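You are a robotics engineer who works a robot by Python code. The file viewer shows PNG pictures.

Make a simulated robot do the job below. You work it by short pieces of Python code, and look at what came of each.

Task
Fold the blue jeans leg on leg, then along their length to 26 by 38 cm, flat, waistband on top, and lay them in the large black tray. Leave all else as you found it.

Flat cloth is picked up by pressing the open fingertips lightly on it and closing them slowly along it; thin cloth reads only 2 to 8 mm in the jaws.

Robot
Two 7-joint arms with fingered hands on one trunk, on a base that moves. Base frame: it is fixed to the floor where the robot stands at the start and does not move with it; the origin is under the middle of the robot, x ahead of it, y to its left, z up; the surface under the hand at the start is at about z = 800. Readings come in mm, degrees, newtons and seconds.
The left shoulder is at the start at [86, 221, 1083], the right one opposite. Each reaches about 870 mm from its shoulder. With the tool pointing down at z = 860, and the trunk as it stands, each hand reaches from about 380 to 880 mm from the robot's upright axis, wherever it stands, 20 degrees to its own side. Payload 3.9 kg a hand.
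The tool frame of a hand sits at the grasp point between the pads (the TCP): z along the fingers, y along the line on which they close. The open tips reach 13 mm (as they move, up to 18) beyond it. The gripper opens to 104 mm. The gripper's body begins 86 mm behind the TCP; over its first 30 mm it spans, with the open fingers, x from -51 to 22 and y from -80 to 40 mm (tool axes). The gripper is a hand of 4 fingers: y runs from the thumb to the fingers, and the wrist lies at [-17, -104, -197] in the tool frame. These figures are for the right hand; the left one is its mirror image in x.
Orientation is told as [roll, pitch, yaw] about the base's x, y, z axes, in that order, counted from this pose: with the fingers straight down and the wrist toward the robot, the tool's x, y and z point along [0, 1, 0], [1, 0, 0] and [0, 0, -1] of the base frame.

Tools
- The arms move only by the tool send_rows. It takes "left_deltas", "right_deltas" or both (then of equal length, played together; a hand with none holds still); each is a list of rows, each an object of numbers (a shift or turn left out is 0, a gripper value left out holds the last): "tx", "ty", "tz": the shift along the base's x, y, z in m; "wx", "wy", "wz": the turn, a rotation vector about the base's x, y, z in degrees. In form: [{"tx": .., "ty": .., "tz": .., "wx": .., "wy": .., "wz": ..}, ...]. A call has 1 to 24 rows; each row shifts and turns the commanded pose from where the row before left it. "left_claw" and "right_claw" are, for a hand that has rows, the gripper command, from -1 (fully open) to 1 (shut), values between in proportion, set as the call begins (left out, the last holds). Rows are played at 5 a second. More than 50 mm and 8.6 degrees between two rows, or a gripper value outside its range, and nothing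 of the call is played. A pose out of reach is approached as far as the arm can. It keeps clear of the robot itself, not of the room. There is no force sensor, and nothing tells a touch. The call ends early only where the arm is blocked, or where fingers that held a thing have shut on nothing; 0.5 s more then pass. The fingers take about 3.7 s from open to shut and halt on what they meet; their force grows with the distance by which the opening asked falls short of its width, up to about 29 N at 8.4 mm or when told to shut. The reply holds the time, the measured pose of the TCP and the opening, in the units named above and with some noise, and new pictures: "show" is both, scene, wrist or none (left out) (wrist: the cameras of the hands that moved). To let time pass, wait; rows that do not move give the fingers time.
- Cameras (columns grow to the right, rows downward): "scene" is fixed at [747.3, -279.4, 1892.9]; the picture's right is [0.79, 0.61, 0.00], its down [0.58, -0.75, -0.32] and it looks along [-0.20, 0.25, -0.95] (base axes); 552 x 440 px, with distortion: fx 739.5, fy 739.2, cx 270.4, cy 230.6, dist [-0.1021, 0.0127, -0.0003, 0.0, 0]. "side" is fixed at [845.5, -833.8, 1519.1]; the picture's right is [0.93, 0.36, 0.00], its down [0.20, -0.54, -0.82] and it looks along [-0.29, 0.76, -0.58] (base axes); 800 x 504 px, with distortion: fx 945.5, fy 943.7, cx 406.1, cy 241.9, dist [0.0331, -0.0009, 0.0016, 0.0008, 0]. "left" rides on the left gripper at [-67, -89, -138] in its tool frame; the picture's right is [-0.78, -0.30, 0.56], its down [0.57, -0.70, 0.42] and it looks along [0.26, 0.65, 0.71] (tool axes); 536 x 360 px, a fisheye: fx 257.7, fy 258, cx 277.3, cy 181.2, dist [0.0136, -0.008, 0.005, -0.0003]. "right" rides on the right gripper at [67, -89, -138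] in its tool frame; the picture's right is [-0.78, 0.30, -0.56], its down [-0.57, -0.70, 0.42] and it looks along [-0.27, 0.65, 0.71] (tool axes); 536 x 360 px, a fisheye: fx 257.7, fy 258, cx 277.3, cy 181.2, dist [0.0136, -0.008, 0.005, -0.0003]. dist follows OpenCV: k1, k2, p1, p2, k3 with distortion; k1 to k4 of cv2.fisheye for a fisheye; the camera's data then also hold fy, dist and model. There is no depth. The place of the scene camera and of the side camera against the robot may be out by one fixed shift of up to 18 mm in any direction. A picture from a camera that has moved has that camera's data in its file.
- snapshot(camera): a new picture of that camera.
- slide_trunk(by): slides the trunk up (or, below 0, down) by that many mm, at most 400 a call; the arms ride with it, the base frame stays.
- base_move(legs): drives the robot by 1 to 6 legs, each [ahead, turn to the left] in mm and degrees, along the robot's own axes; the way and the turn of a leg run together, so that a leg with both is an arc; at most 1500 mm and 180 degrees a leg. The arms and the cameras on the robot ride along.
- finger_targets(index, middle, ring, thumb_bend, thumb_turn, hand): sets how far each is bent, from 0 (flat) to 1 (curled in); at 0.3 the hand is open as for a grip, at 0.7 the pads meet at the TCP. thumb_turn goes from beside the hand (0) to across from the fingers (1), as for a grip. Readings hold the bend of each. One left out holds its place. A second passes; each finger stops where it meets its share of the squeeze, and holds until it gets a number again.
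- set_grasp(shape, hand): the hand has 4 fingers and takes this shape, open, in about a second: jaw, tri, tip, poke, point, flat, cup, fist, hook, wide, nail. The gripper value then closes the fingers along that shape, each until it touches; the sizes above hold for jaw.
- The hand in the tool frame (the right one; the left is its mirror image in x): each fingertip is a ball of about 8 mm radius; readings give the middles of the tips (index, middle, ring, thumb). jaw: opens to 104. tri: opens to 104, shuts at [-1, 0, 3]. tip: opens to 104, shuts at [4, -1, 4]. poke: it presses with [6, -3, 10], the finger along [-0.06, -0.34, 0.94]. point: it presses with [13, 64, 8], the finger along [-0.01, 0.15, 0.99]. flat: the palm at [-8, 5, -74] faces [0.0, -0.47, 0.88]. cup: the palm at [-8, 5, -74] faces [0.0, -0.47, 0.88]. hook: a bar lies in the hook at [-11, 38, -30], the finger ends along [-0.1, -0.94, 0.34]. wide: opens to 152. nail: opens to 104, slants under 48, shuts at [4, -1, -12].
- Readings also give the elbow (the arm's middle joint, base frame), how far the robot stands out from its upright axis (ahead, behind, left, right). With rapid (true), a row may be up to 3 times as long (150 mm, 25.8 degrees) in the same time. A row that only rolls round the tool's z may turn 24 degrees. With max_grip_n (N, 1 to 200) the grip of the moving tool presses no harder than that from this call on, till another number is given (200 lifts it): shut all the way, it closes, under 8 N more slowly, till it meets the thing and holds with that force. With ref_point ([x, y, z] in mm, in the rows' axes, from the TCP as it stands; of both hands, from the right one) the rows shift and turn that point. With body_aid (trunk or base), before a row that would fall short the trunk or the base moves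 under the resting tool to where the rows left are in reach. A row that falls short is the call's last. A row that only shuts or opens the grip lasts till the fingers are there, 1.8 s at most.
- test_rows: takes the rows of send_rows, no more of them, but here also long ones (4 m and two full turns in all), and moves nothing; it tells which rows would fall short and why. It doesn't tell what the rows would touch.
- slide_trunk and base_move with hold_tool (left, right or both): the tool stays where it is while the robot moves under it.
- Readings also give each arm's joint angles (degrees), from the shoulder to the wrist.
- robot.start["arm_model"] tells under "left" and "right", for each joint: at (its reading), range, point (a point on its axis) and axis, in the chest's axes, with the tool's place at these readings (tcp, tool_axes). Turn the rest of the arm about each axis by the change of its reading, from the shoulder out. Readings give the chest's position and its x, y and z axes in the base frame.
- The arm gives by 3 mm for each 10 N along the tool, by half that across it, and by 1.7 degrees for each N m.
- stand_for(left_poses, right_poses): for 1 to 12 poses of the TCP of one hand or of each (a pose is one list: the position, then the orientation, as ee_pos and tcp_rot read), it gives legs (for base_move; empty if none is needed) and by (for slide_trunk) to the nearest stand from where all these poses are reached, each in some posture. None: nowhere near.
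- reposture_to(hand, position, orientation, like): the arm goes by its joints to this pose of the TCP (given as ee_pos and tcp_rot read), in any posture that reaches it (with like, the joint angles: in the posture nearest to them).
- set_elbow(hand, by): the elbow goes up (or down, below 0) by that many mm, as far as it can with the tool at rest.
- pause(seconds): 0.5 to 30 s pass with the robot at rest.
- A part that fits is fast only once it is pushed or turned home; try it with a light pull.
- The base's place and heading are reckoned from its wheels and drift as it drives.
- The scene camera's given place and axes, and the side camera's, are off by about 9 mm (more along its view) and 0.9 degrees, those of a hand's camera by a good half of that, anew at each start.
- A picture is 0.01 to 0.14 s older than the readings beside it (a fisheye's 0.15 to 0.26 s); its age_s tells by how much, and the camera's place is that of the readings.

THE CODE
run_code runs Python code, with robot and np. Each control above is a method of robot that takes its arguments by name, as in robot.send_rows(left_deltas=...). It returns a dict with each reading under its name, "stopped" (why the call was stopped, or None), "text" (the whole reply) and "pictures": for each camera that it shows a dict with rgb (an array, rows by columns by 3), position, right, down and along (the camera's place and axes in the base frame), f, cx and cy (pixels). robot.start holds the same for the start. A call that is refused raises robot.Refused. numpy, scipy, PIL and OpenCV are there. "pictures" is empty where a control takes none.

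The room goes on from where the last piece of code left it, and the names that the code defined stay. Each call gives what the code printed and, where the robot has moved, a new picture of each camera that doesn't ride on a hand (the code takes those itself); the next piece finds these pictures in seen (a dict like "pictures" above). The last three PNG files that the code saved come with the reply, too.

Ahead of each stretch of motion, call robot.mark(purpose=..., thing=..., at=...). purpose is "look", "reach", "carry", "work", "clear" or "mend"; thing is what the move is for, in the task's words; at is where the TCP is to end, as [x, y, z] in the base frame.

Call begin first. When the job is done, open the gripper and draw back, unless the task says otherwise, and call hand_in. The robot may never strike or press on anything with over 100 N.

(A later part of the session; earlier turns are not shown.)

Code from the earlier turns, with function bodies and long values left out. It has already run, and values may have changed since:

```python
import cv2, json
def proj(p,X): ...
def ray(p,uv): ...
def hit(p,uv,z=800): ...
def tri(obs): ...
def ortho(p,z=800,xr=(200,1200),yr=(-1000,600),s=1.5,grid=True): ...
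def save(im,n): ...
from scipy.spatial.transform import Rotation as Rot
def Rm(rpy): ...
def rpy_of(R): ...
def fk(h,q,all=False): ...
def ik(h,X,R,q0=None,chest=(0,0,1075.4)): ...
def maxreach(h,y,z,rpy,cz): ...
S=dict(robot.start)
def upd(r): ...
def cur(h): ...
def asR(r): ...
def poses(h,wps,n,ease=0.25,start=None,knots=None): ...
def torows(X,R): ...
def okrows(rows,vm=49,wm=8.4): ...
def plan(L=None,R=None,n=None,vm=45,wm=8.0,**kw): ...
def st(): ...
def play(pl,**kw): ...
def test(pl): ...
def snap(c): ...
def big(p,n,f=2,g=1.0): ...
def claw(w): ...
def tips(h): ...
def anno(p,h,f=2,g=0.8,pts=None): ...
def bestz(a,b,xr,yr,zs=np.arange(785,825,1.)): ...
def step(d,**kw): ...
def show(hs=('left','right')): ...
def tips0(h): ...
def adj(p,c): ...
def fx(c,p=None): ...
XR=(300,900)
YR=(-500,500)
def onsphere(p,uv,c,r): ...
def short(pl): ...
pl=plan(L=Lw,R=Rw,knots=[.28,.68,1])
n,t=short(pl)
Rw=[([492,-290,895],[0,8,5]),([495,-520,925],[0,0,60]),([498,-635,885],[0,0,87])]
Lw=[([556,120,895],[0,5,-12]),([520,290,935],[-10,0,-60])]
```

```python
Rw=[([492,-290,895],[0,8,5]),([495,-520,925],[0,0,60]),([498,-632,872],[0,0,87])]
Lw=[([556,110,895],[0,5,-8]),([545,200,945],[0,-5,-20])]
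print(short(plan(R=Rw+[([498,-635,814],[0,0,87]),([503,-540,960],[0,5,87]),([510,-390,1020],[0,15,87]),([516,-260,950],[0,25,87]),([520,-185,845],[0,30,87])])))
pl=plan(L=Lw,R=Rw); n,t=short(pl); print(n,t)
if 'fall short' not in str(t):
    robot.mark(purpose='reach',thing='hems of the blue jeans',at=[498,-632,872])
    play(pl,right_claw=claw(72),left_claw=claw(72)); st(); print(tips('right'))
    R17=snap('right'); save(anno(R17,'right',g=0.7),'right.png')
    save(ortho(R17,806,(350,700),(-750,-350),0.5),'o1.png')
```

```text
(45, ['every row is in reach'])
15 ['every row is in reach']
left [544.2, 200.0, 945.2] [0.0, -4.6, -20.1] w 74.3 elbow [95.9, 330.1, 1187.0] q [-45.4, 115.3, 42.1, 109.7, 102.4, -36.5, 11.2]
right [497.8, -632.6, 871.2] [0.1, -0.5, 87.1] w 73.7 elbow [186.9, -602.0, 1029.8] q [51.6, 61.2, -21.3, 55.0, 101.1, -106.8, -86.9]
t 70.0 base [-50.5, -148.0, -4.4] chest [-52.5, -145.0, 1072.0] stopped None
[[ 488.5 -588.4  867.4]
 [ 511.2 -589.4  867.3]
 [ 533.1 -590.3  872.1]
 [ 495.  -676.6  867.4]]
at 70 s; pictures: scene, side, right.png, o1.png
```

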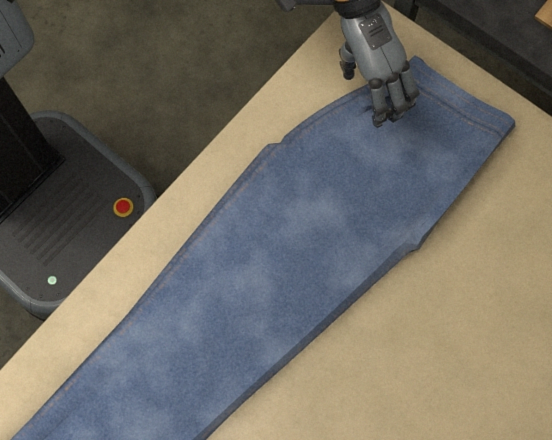

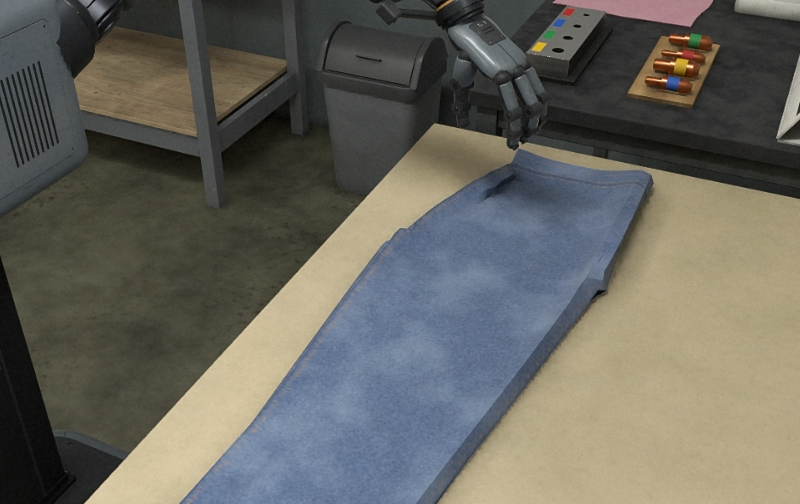

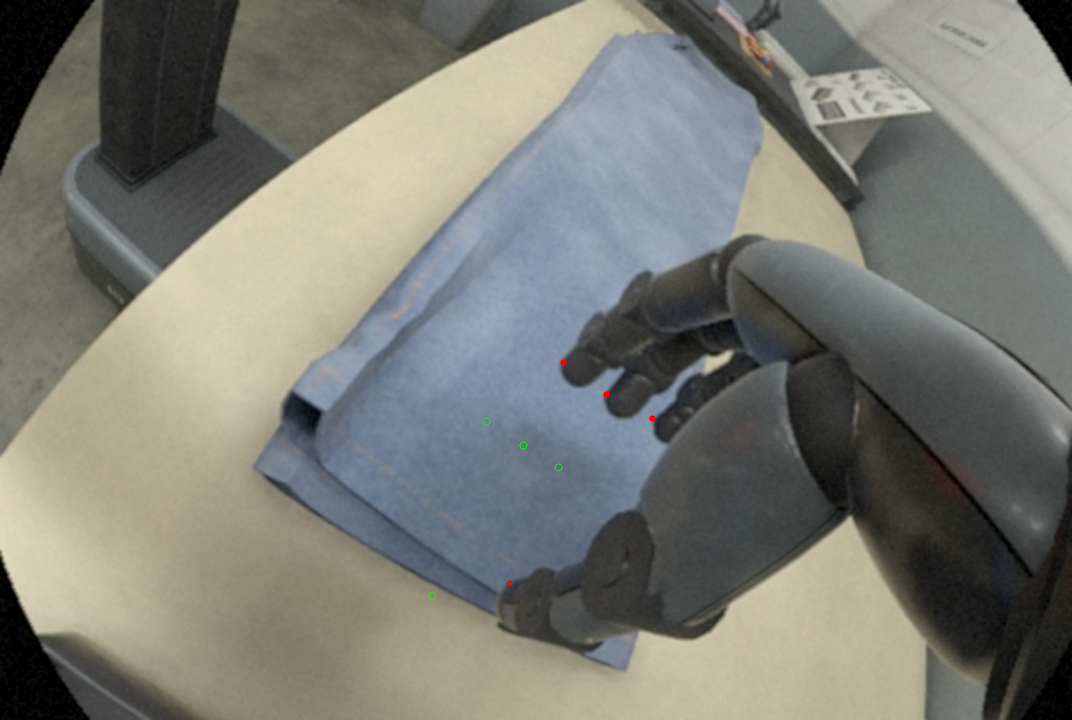

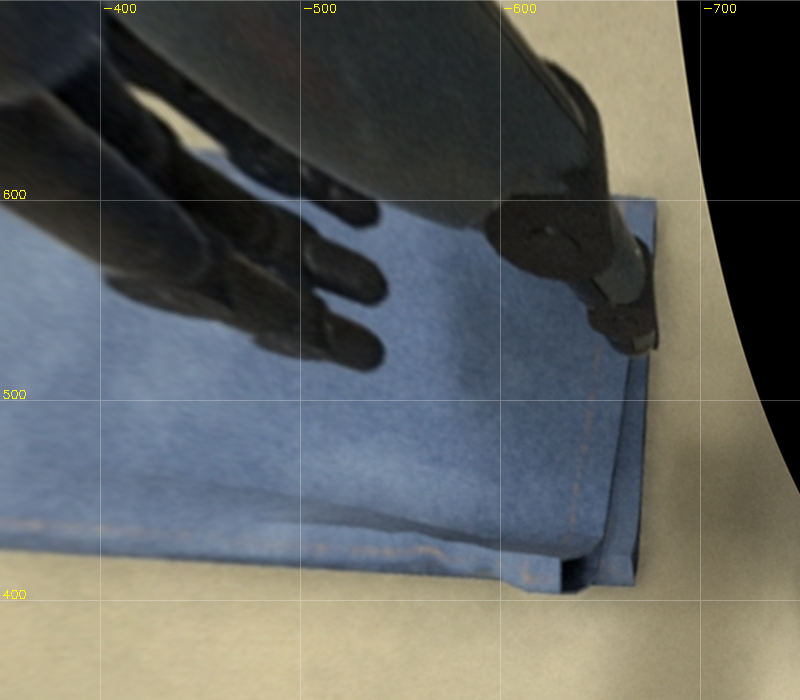

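```python
HOFF={'right':(-7.2,-1.5),'left':(0.6,5.6)}
def hc(h,p):
    q=dict(p); q['position']=p['position']+HOFF[h][0]*p['right']+HOFF[h][1]*p['down']; return q
pl=plan(R=[([495,-642,835],[0,-2,87]),([495,-642,818],[0,-2,87])],n=4)
pl['right_deltas']+=[dict(tz=-0.004),dict(tz=-0.0025)]
robot.mark(purpose='reach',thing='hems of the blue jeans',at=[495,-642,813])
play(pl); show(['right']); print(tips('right'))
R18=snap('right'); save(anno(hc('right',R18),'right',g=0.7),'right.png')
```

```text
right [494.9, -642.1, 814.2] [-0.1, -1.7, 86.5] 73.7 [[11.5, 43.6, 4.2], [-11.2, 43.8, 4.3], [-33.1, 44.0, -0.6], [0.6, -44.1, 3.4]]
[[ 486.1 -597.8  811.3]
 [ 508.8 -599.   811.2]
 [ 530.6 -600.2  816.2]
 [ 491.6 -686.   809.5]]
at 71 s; pictures: scene, side, right.png
```

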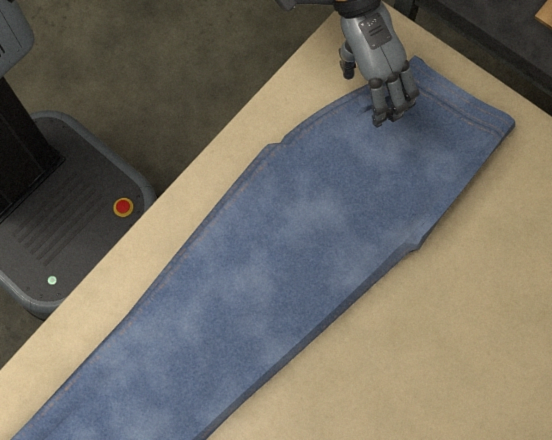

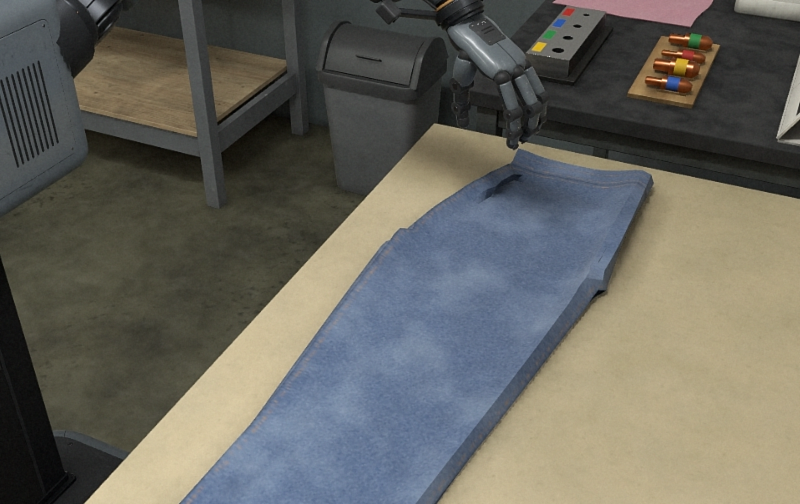

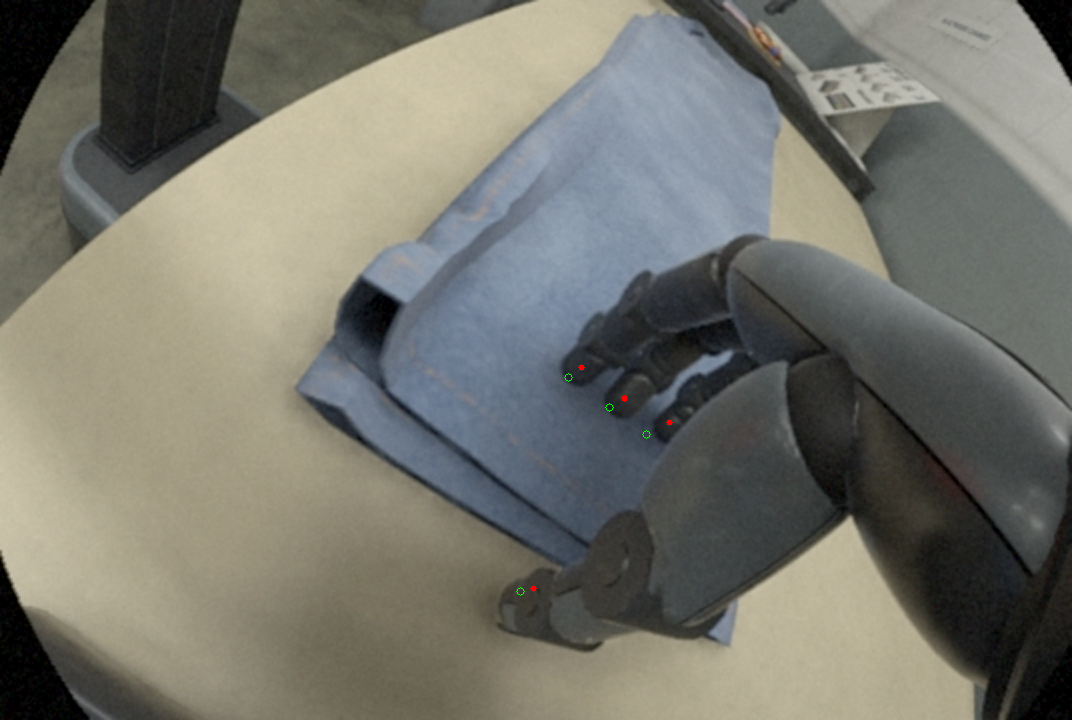

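```python
rows=[dict(tz=-0.0008,wx=1.2)]+[dict(ty=0.002,tx=0.0001,wx=0.2)]*12+[dict(tx=0)]*2
r=upd(robot.send_rows(right_deltas=rows,right_claw=1)); show(['right']); print(r['stopped'])
R19=snap('right'); big(R19,'right.png',g=0.7)
```

```text
right [497.1, -616.3, 815.3] [-0.1, -5.0, 86.9] 3.6 [[7.3, 6.2, 3.4], [-10.6, 7.7, 3.7], [-29.4, 1.3, 1.4], [-0.2, -12.5, 2.4]]
None
at 75 s; pictures: scene, side, right.png
```

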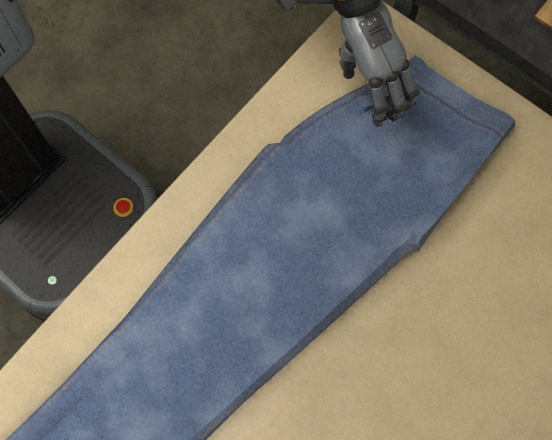

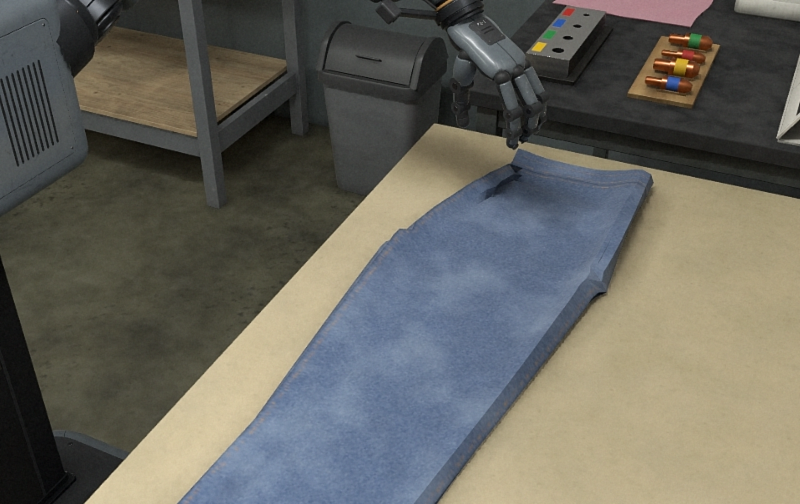

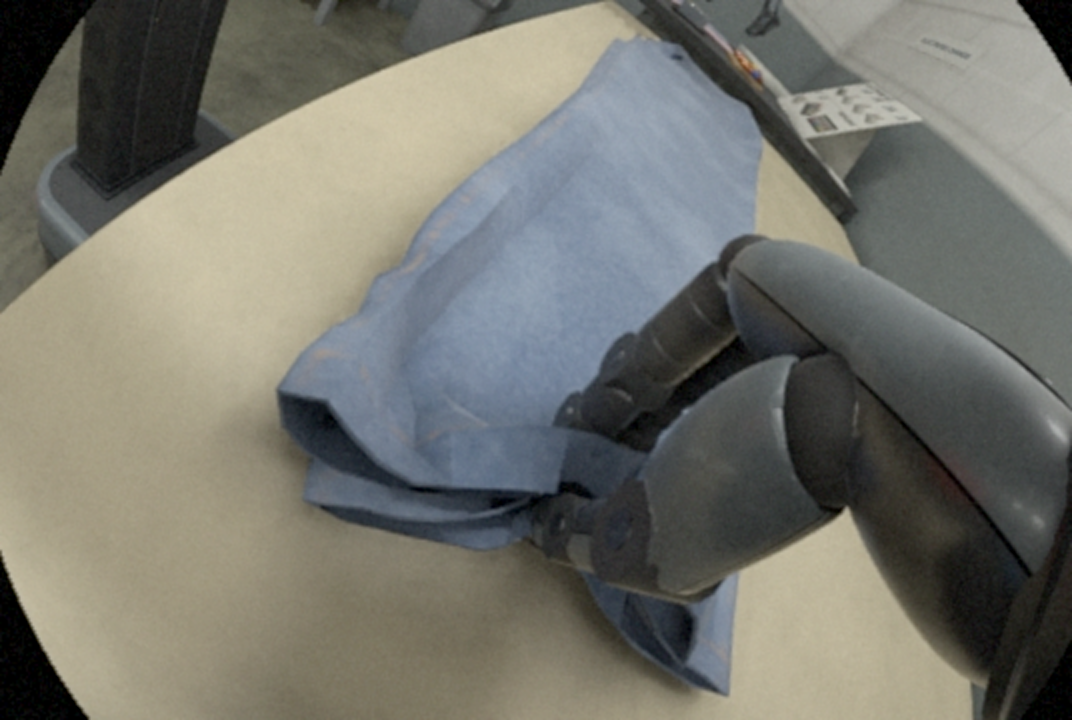

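```python
robot.mark(purpose='work',thing='fold the legs of the blue jeans along their length',at=[520,-190,845])
pl=plan(R=[([498,-598,870],[0,-2,87]),([501,-545,935],[0,3,87])],vm=25)
play(pl); show(['right'])
R20=snap('right'); big(R20,'right.png',g=0.7)
```

```text
right [500.0, -546.7, 930.8] [0.3, 2.7, 86.5] 0.0 [[7.6, 4.1, 3.8], [-11.0, 5.1, 5.2], [-29.4, 1.3, 1.4], [-0.8, -12.2, 2.0]]
at 77 s; pictures: scene, side, right.png
```

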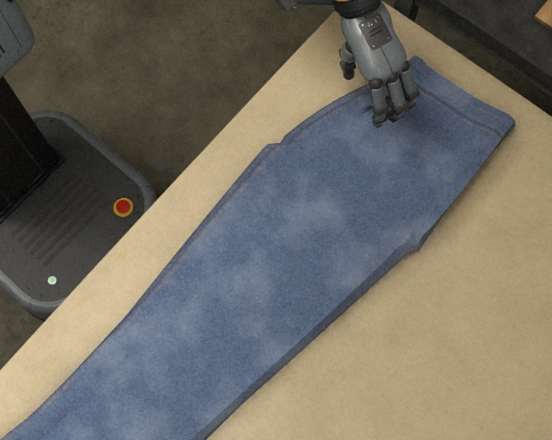

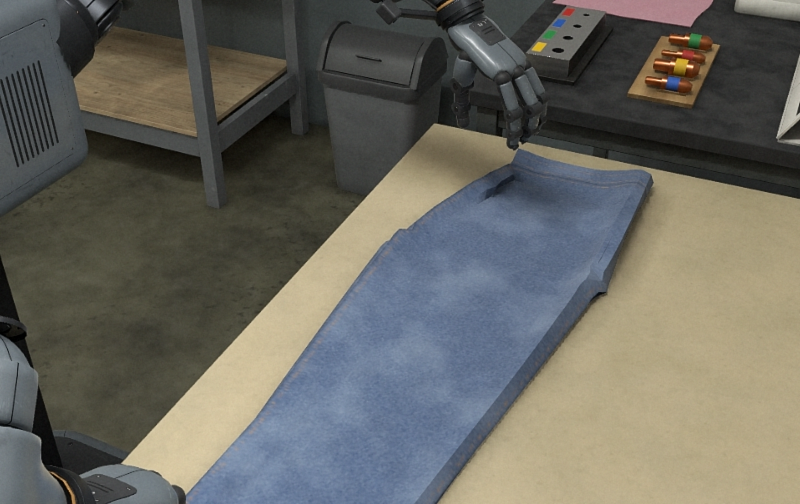

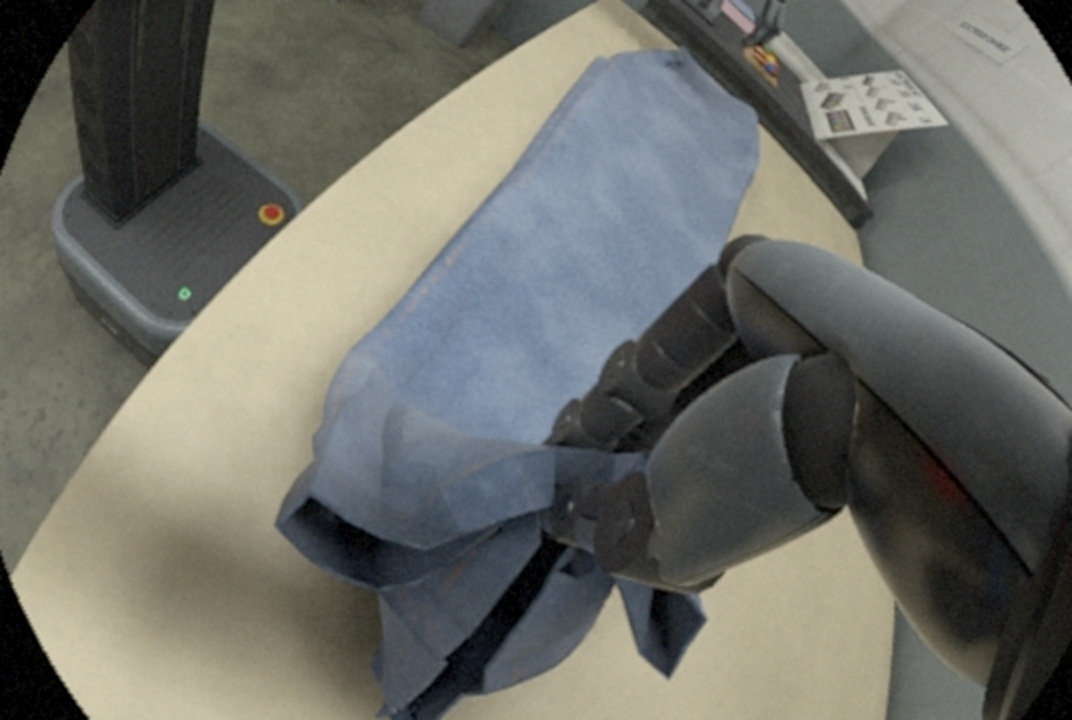

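```python
p=hc('right',snap('right'))
im=big(p,None,1,0.55)[170:360,110:380]; im=cv2.resize(im,None,fx=4.5,fy=4.5,interpolation=cv2.INTER_CUBIC)
for X in [(402,-668,803),(450,-670,803),(500,-672,803),(550,-674,803),(595,-677,803),(410,-560,803),(415,-450,803),(450,-620,803),(500,-620,803)]:
    u=(proj(p,X)+.5-[110,170])*4.5; cv2.circle(im,tuple(int(v) for v in u),5,(255,0,0),-1); print(X,proj(p,X)*2)
save(im,'a.png')
big(snap('left'),'left.png',g=0.7)
```

```text
(402, -668, 803) [176.5 642.1]
(450, -670, 803) [266.2 693.5]
(500, -672, 803) [359.9 736. ]
(550, -674, 803) [447.7 766.8]
(595, -677, 803) [517.8 787.8]
(410, -560, 803) [286.8 460.9]
(415, -450, 803) [388.  312.5]
(450, -620, 803) [304.8 603.8]
(500, -620, 803) [394.9 645.4]
at 77 s; pictures: a.png, left.png
```

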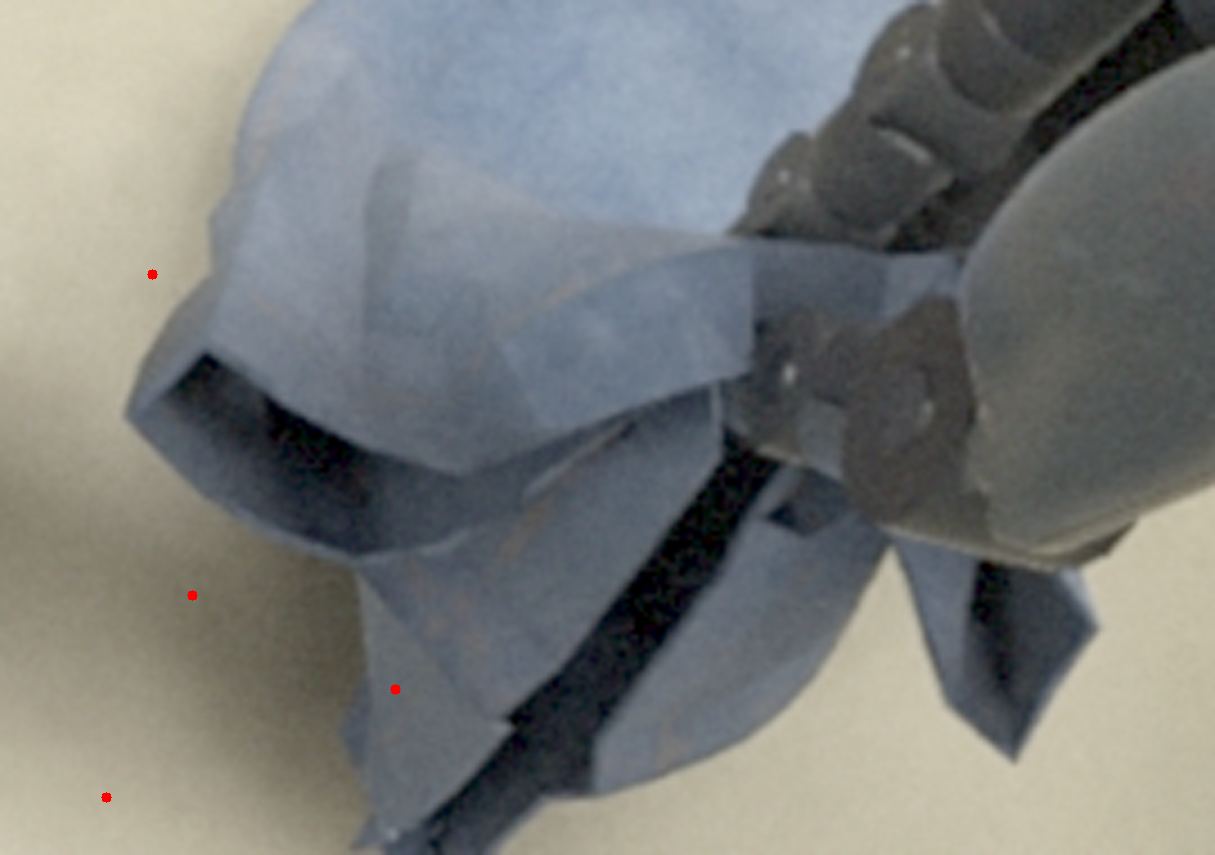

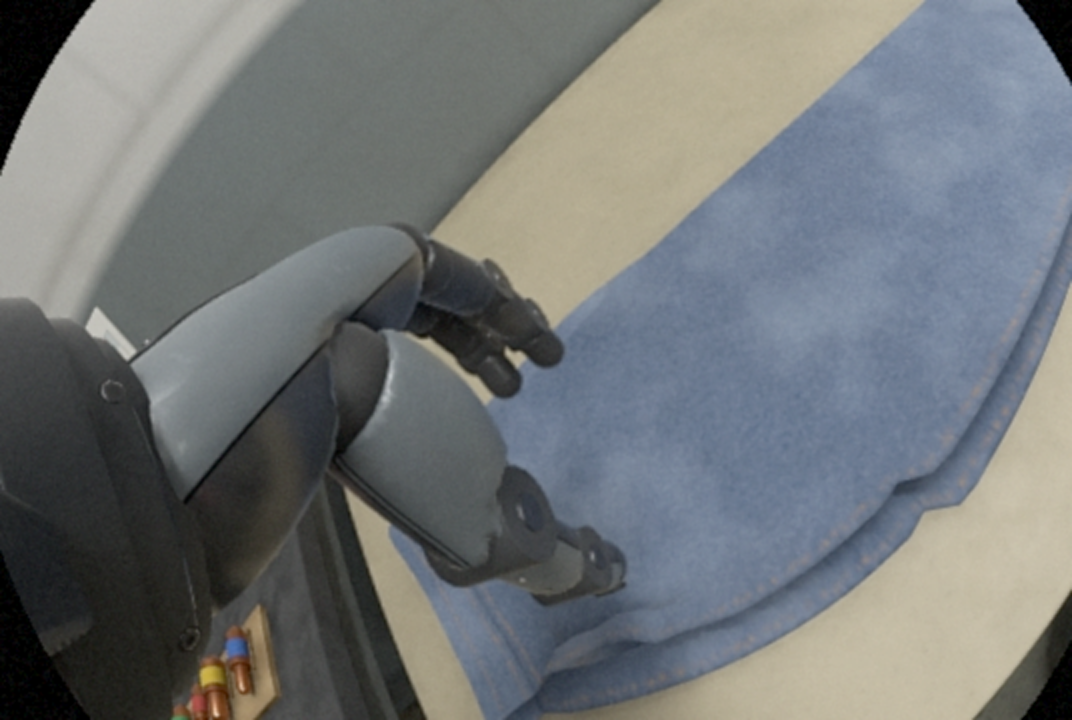

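```python
pl=plan(R=[([504,-470,980],[0,10,87]),([508,-390,995],[0,18,87]),([512,-310,960],[0,27,87]),([515,-245,900],[0,35,87])],vm=28)
n,t=short(pl); print(n,t)
if 'fall short' not in str(t):
    play(pl); st(); show(['right'])
    R21=snap('right'); big(R21,'right.png',g=0.7)
```

```text
16 ['every row is in reach']
left [544.3, 200.0, 944.7] [0.0, -4.5, -20.1] w 74.3 elbow [96.9, 330.1, 1188.0] q [-45.5, 115.3, 42.1, 109.7, 102.4, -36.5, 11.3]
right [515.9, -244.8, 899.6] [-0.1, 34.9, 87.1] w 0.0 elbow [292.2, -466.7, 1051.9] q [75.1, 34.8, -56.0, 88.6, 82.1, -100.7, -25.9]
t 80.8 base [-50.5, -148.0, -4.4] chest [-52.4, -144.6, 1072.5] stopped None
right [515.9, -244.8, 899.6] [-0.1, 34.9, 87.1] 0.0 [[7.2, 3.6, 4.2], [-10.8, 4.6, 4.5], [-29.5, 0.9, 0.2], [-0.7, -11.3, 3.5]]
at 81 s; pictures: scene, side, right.png
```

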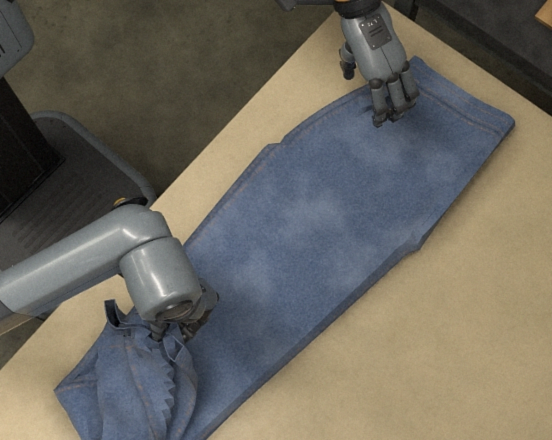

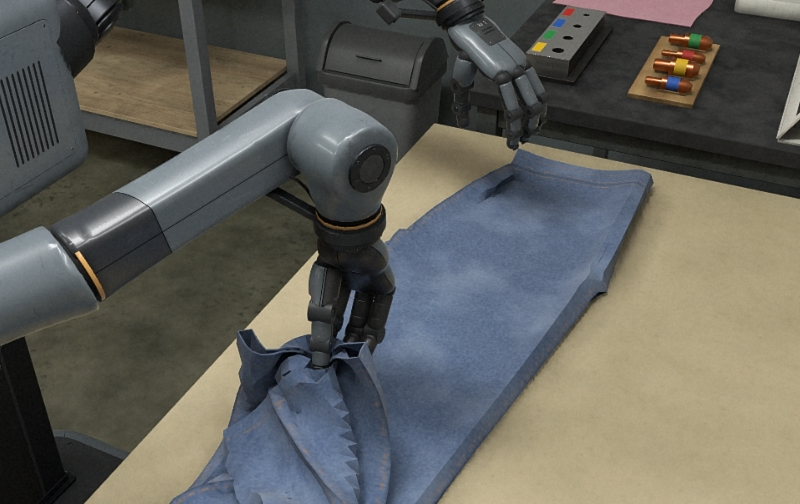

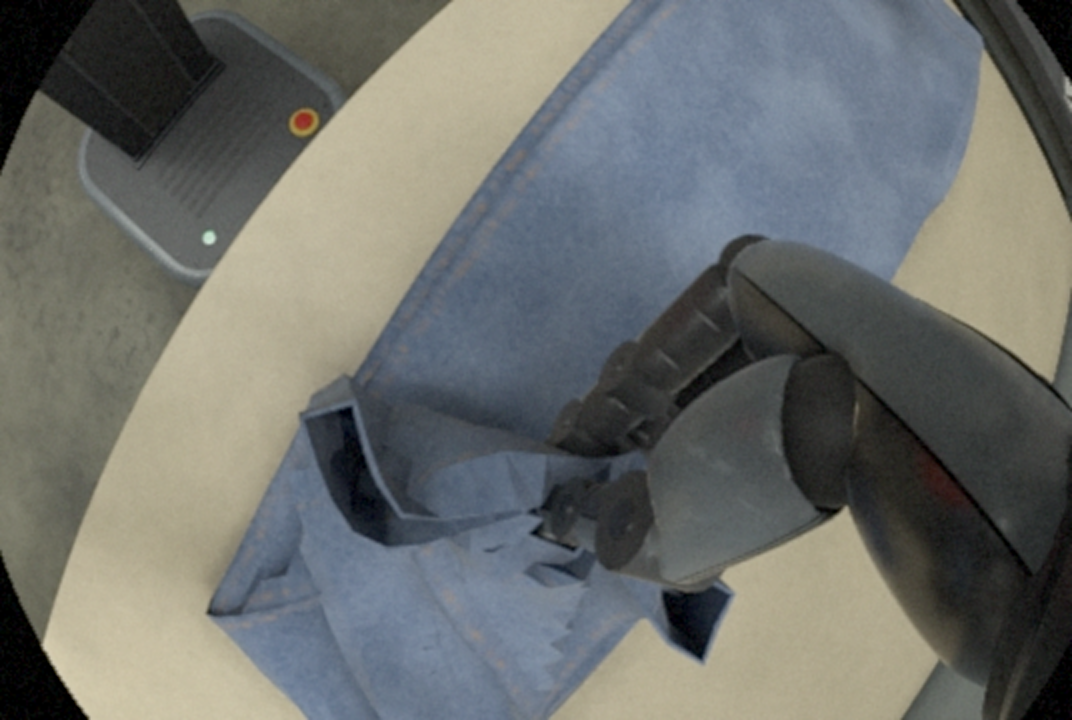

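```python
def crop(p,box,f,g=0.8):
    x0,y0,x1,y1=box; return cv2.resize(big(p,None,1,g)[y0:y1,x0:x1],None,fx=f,fy=f,interpolation=cv2.INTER_CUBIC)
def avg(c,n=4):
    ps=[robot.snapshot(camera=c)['pictures'][c] for i in range(n)]
    q=dict(ps[-1]); q['rgb']=np.mean([p['rgb'] for p in ps],0).astype(np.uint8); return q
sc=avg('scene');sd=avg('side');rr=avg('right')
save(crop(sc,(30,270,250,440),5),'a.png'); save(crop(sd,(150,300,450,504),4),'b.png'); save(crop(rr,(90,170,390,360),4),'c.png')
print([hit(fx('scene',sc),uv,810) for uv in [(55,391),(80,439)]], [hit(hc('right',rr),uv,815) for uv in [(104,306),(150,358)]])
```

```text
[array([ 427.9, -402.6,  810. ]), array([ 501.6, -432.2,  810. ])] [array([ 421.5, -422.3,  815. ]), array([ 493.3, -461.2,  815. ])]
at 81 s; pictures: a.png, b.png, c.png
```

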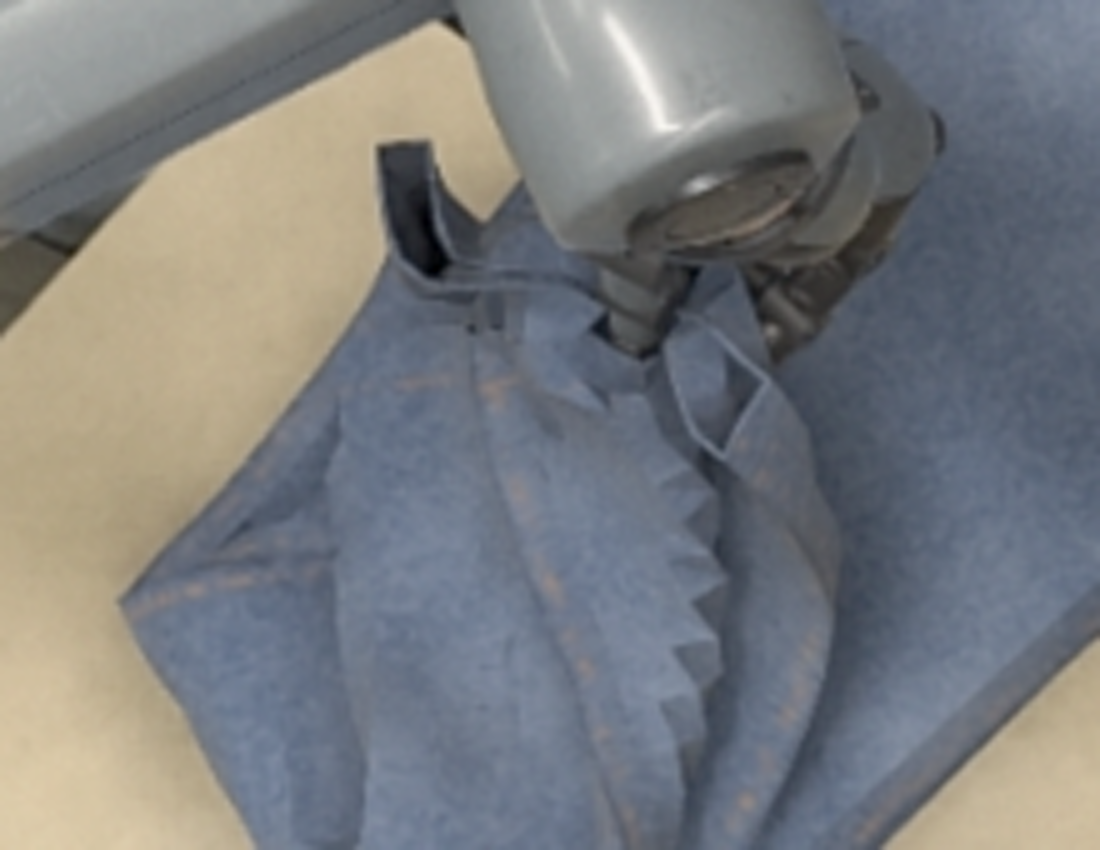

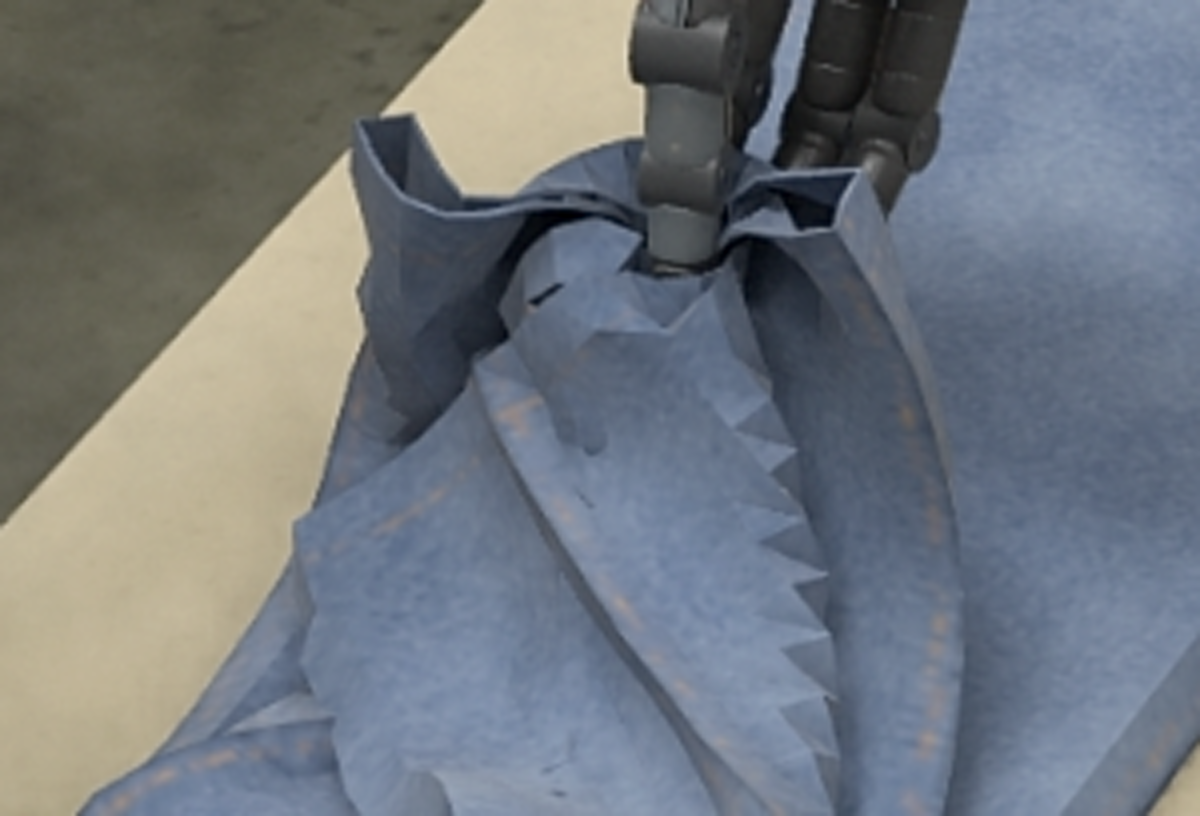

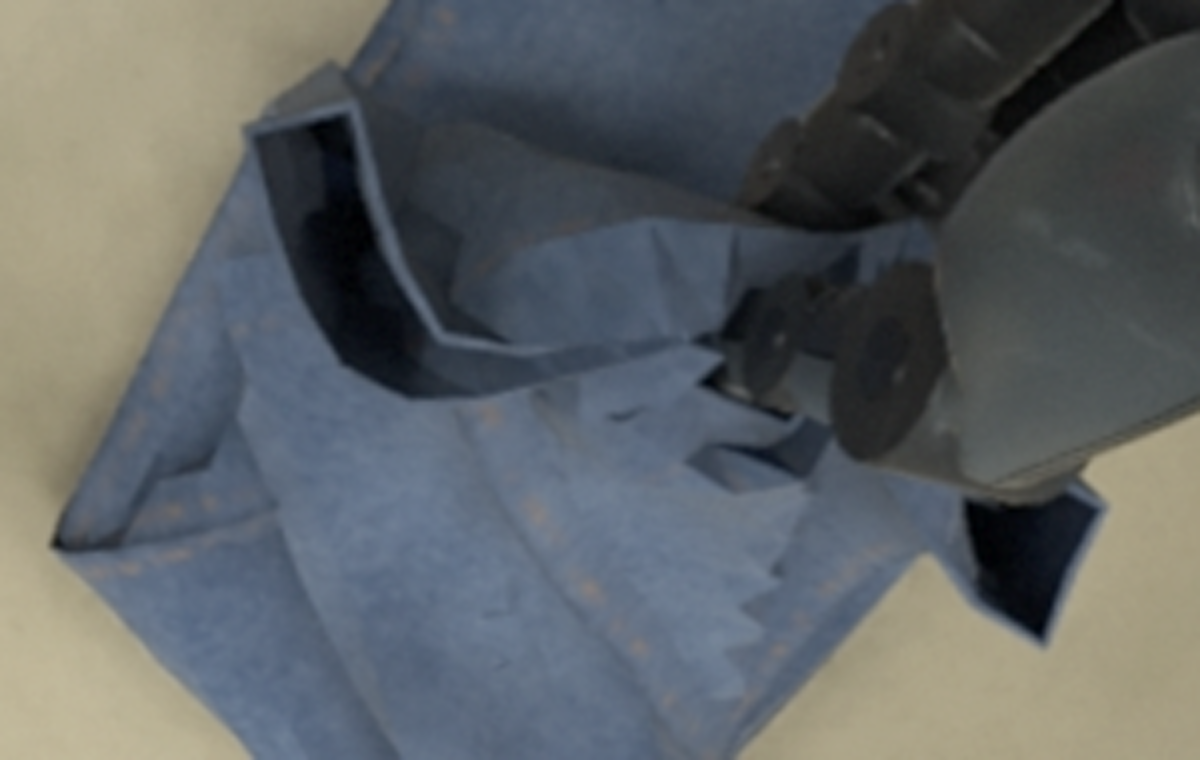

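```python
pl=plan(R=[([517,-205,875],[0,40,87]),([518,-178,850],[0,45,87])],vm=18)
n,t=short(pl); print(n,t)
if 'fall short' not in str(t):
    play(pl); show(['right'])
    sc=avg('scene');sd=avg('side');rr=avg('right')
    save(ortho(fx('scene',sc),815,(350,750),(-500,0),0.5),'a.png'); save(crop(sd,(150,270,480,504),3.5),'b.png'); big(rr,'c.png',g=0.7)
```

```text
6 ['every row is in reach']
right [517.2, -178.6, 850.3] [0.5, 45.4, 87.5] 0.0 [[7.2, 3.6, 4.2], [-10.8, 4.6, 4.5], [-29.5, 0.9, 0.2], [-0.7, -11.3, 3.5]]
at 83 s; pictures: scene, side, a.png, b.png, c.png
```

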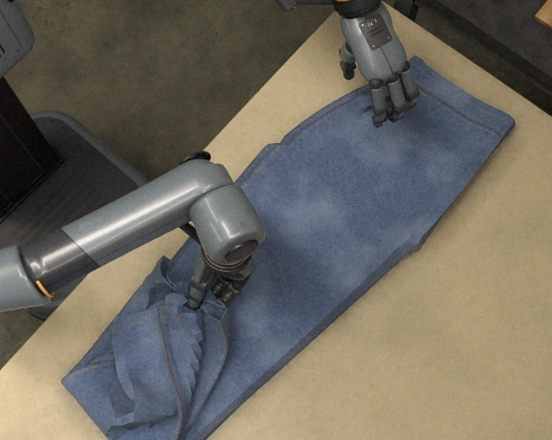

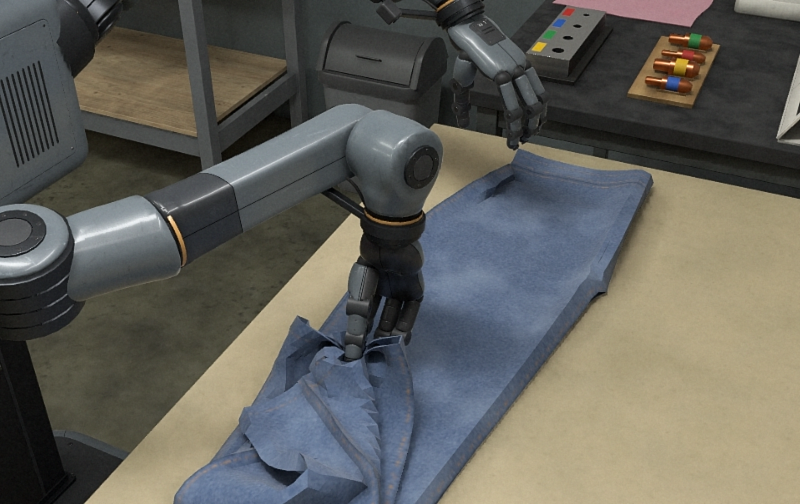

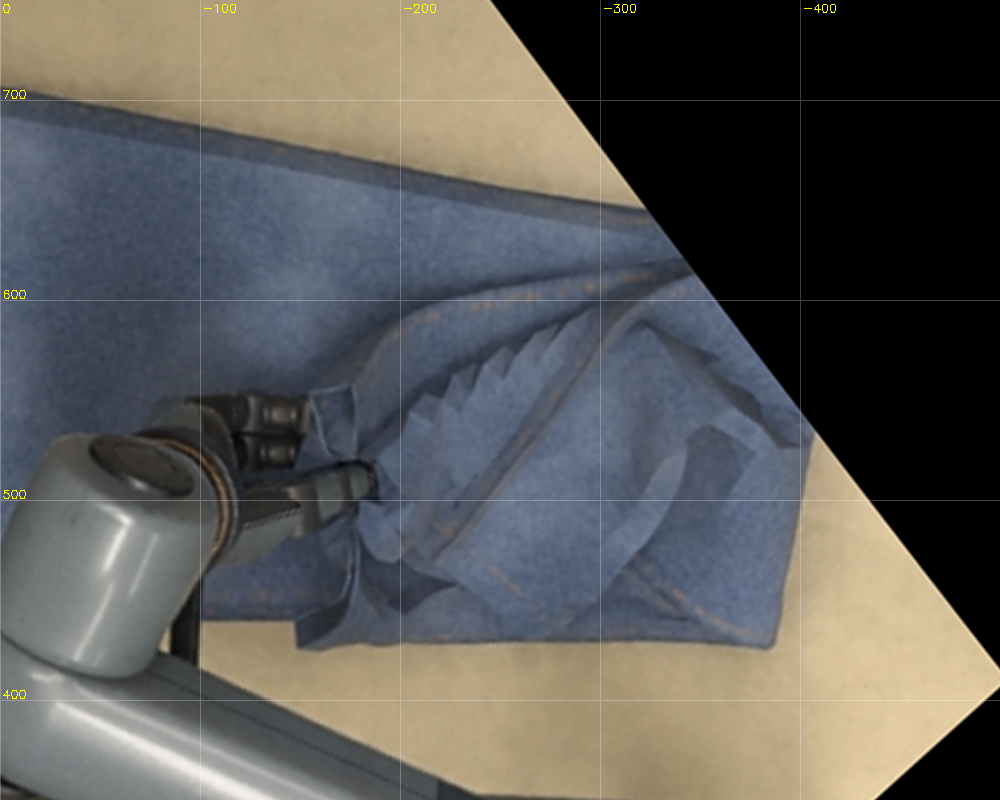

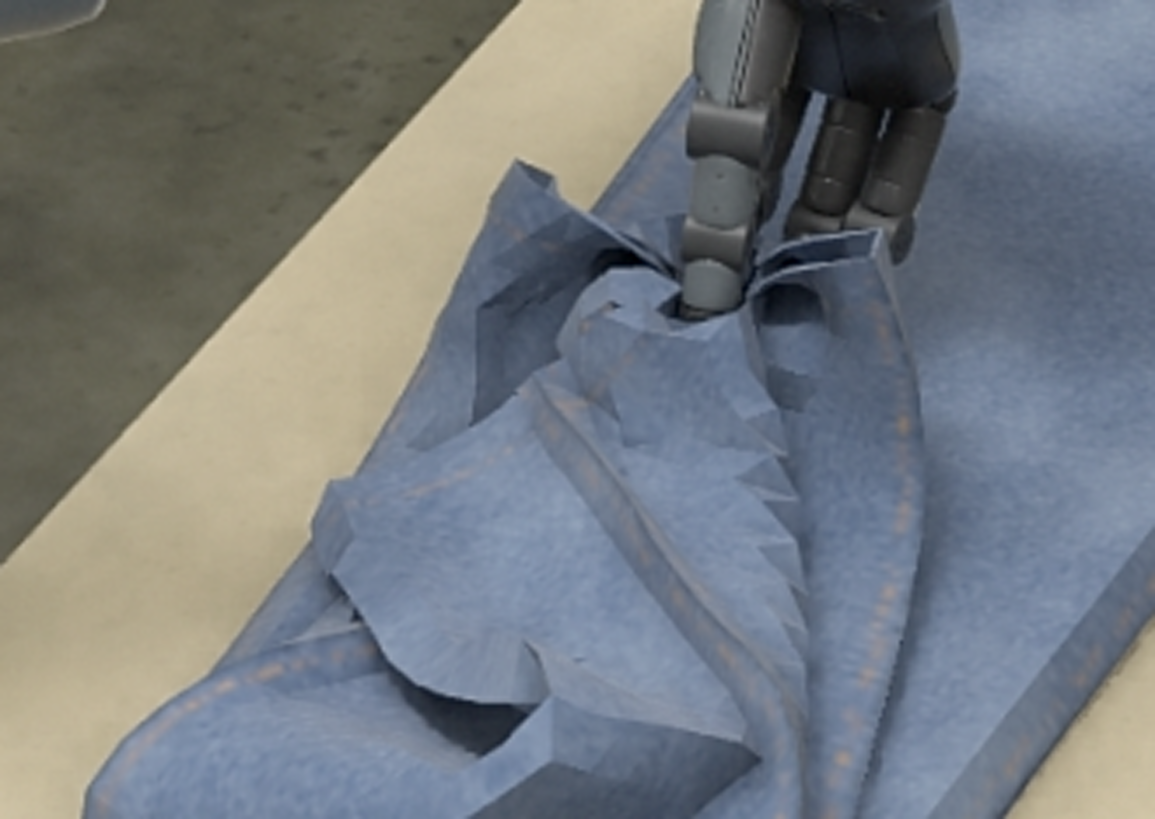

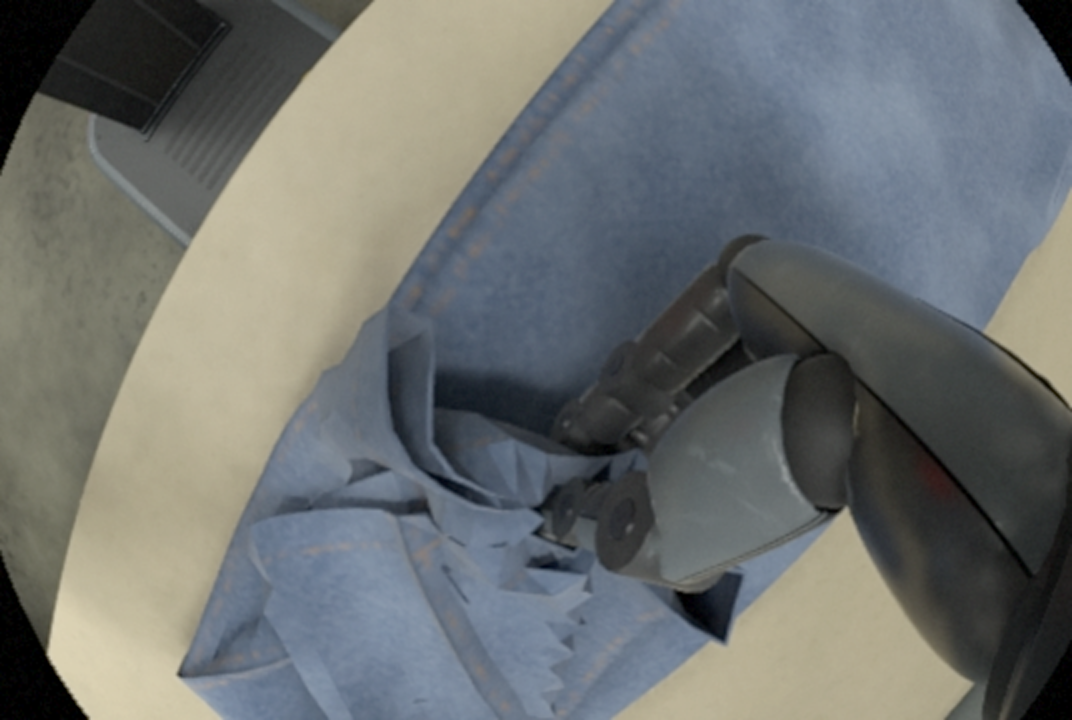

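```python
robot.mark(purpose='clear',thing='hems of the blue jeans',at=[505,-110,930])
rows=[dict(tz=0.001)]*7+[dict(ty=0.006,tz=0.002),dict(ty=0.012,tz=0.004),dict(ty=0.016,tz=0.012,wx=2),dict(ty=0.016,tz=0.022,wx=4),dict(ty=0.010,tz=0.022,wx=4),dict(ty=0.004,tz=0.012,wx=3)]
upd(robot.send_rows(right_deltas=rows,right_claw=claw(55))); show(['right'])
def look(hs=('right',),xr=(350,750),yr=(-500,0),sbox=(150,250,500,504)):
    global sc,sd,rr,ll
    sc=avg('scene');sd=avg('side')
    save(ortho(fx('scene',sc),815,xr,yr,0.5 if yr[1]-yr[0]<=600 else 0.8),'a.png'); save(crop(sd,sbox,1150/(sbox[2]-sbox[0])),'b.png')
    ims=[]
    for h in hs:
        p=avg(h); ims.append(big(p,None,g=0.7))
        if h=='right': rr=p
        else: ll=p
    if ims: save(np.vstack(ims),'c.png')
look()
```

```text
right [516.9, -114.0, 931.3] [1.2, 32.1, 88.1] 54.9 [[9.8, 34.7, 4.2], [-10.6, 36.1, 4.5], [-33.5, 35.0, 1.1], [-0.4, -37.5, 2.8]]
at 86 s; pictures: scene, side, a.png, b.png, c.png
```

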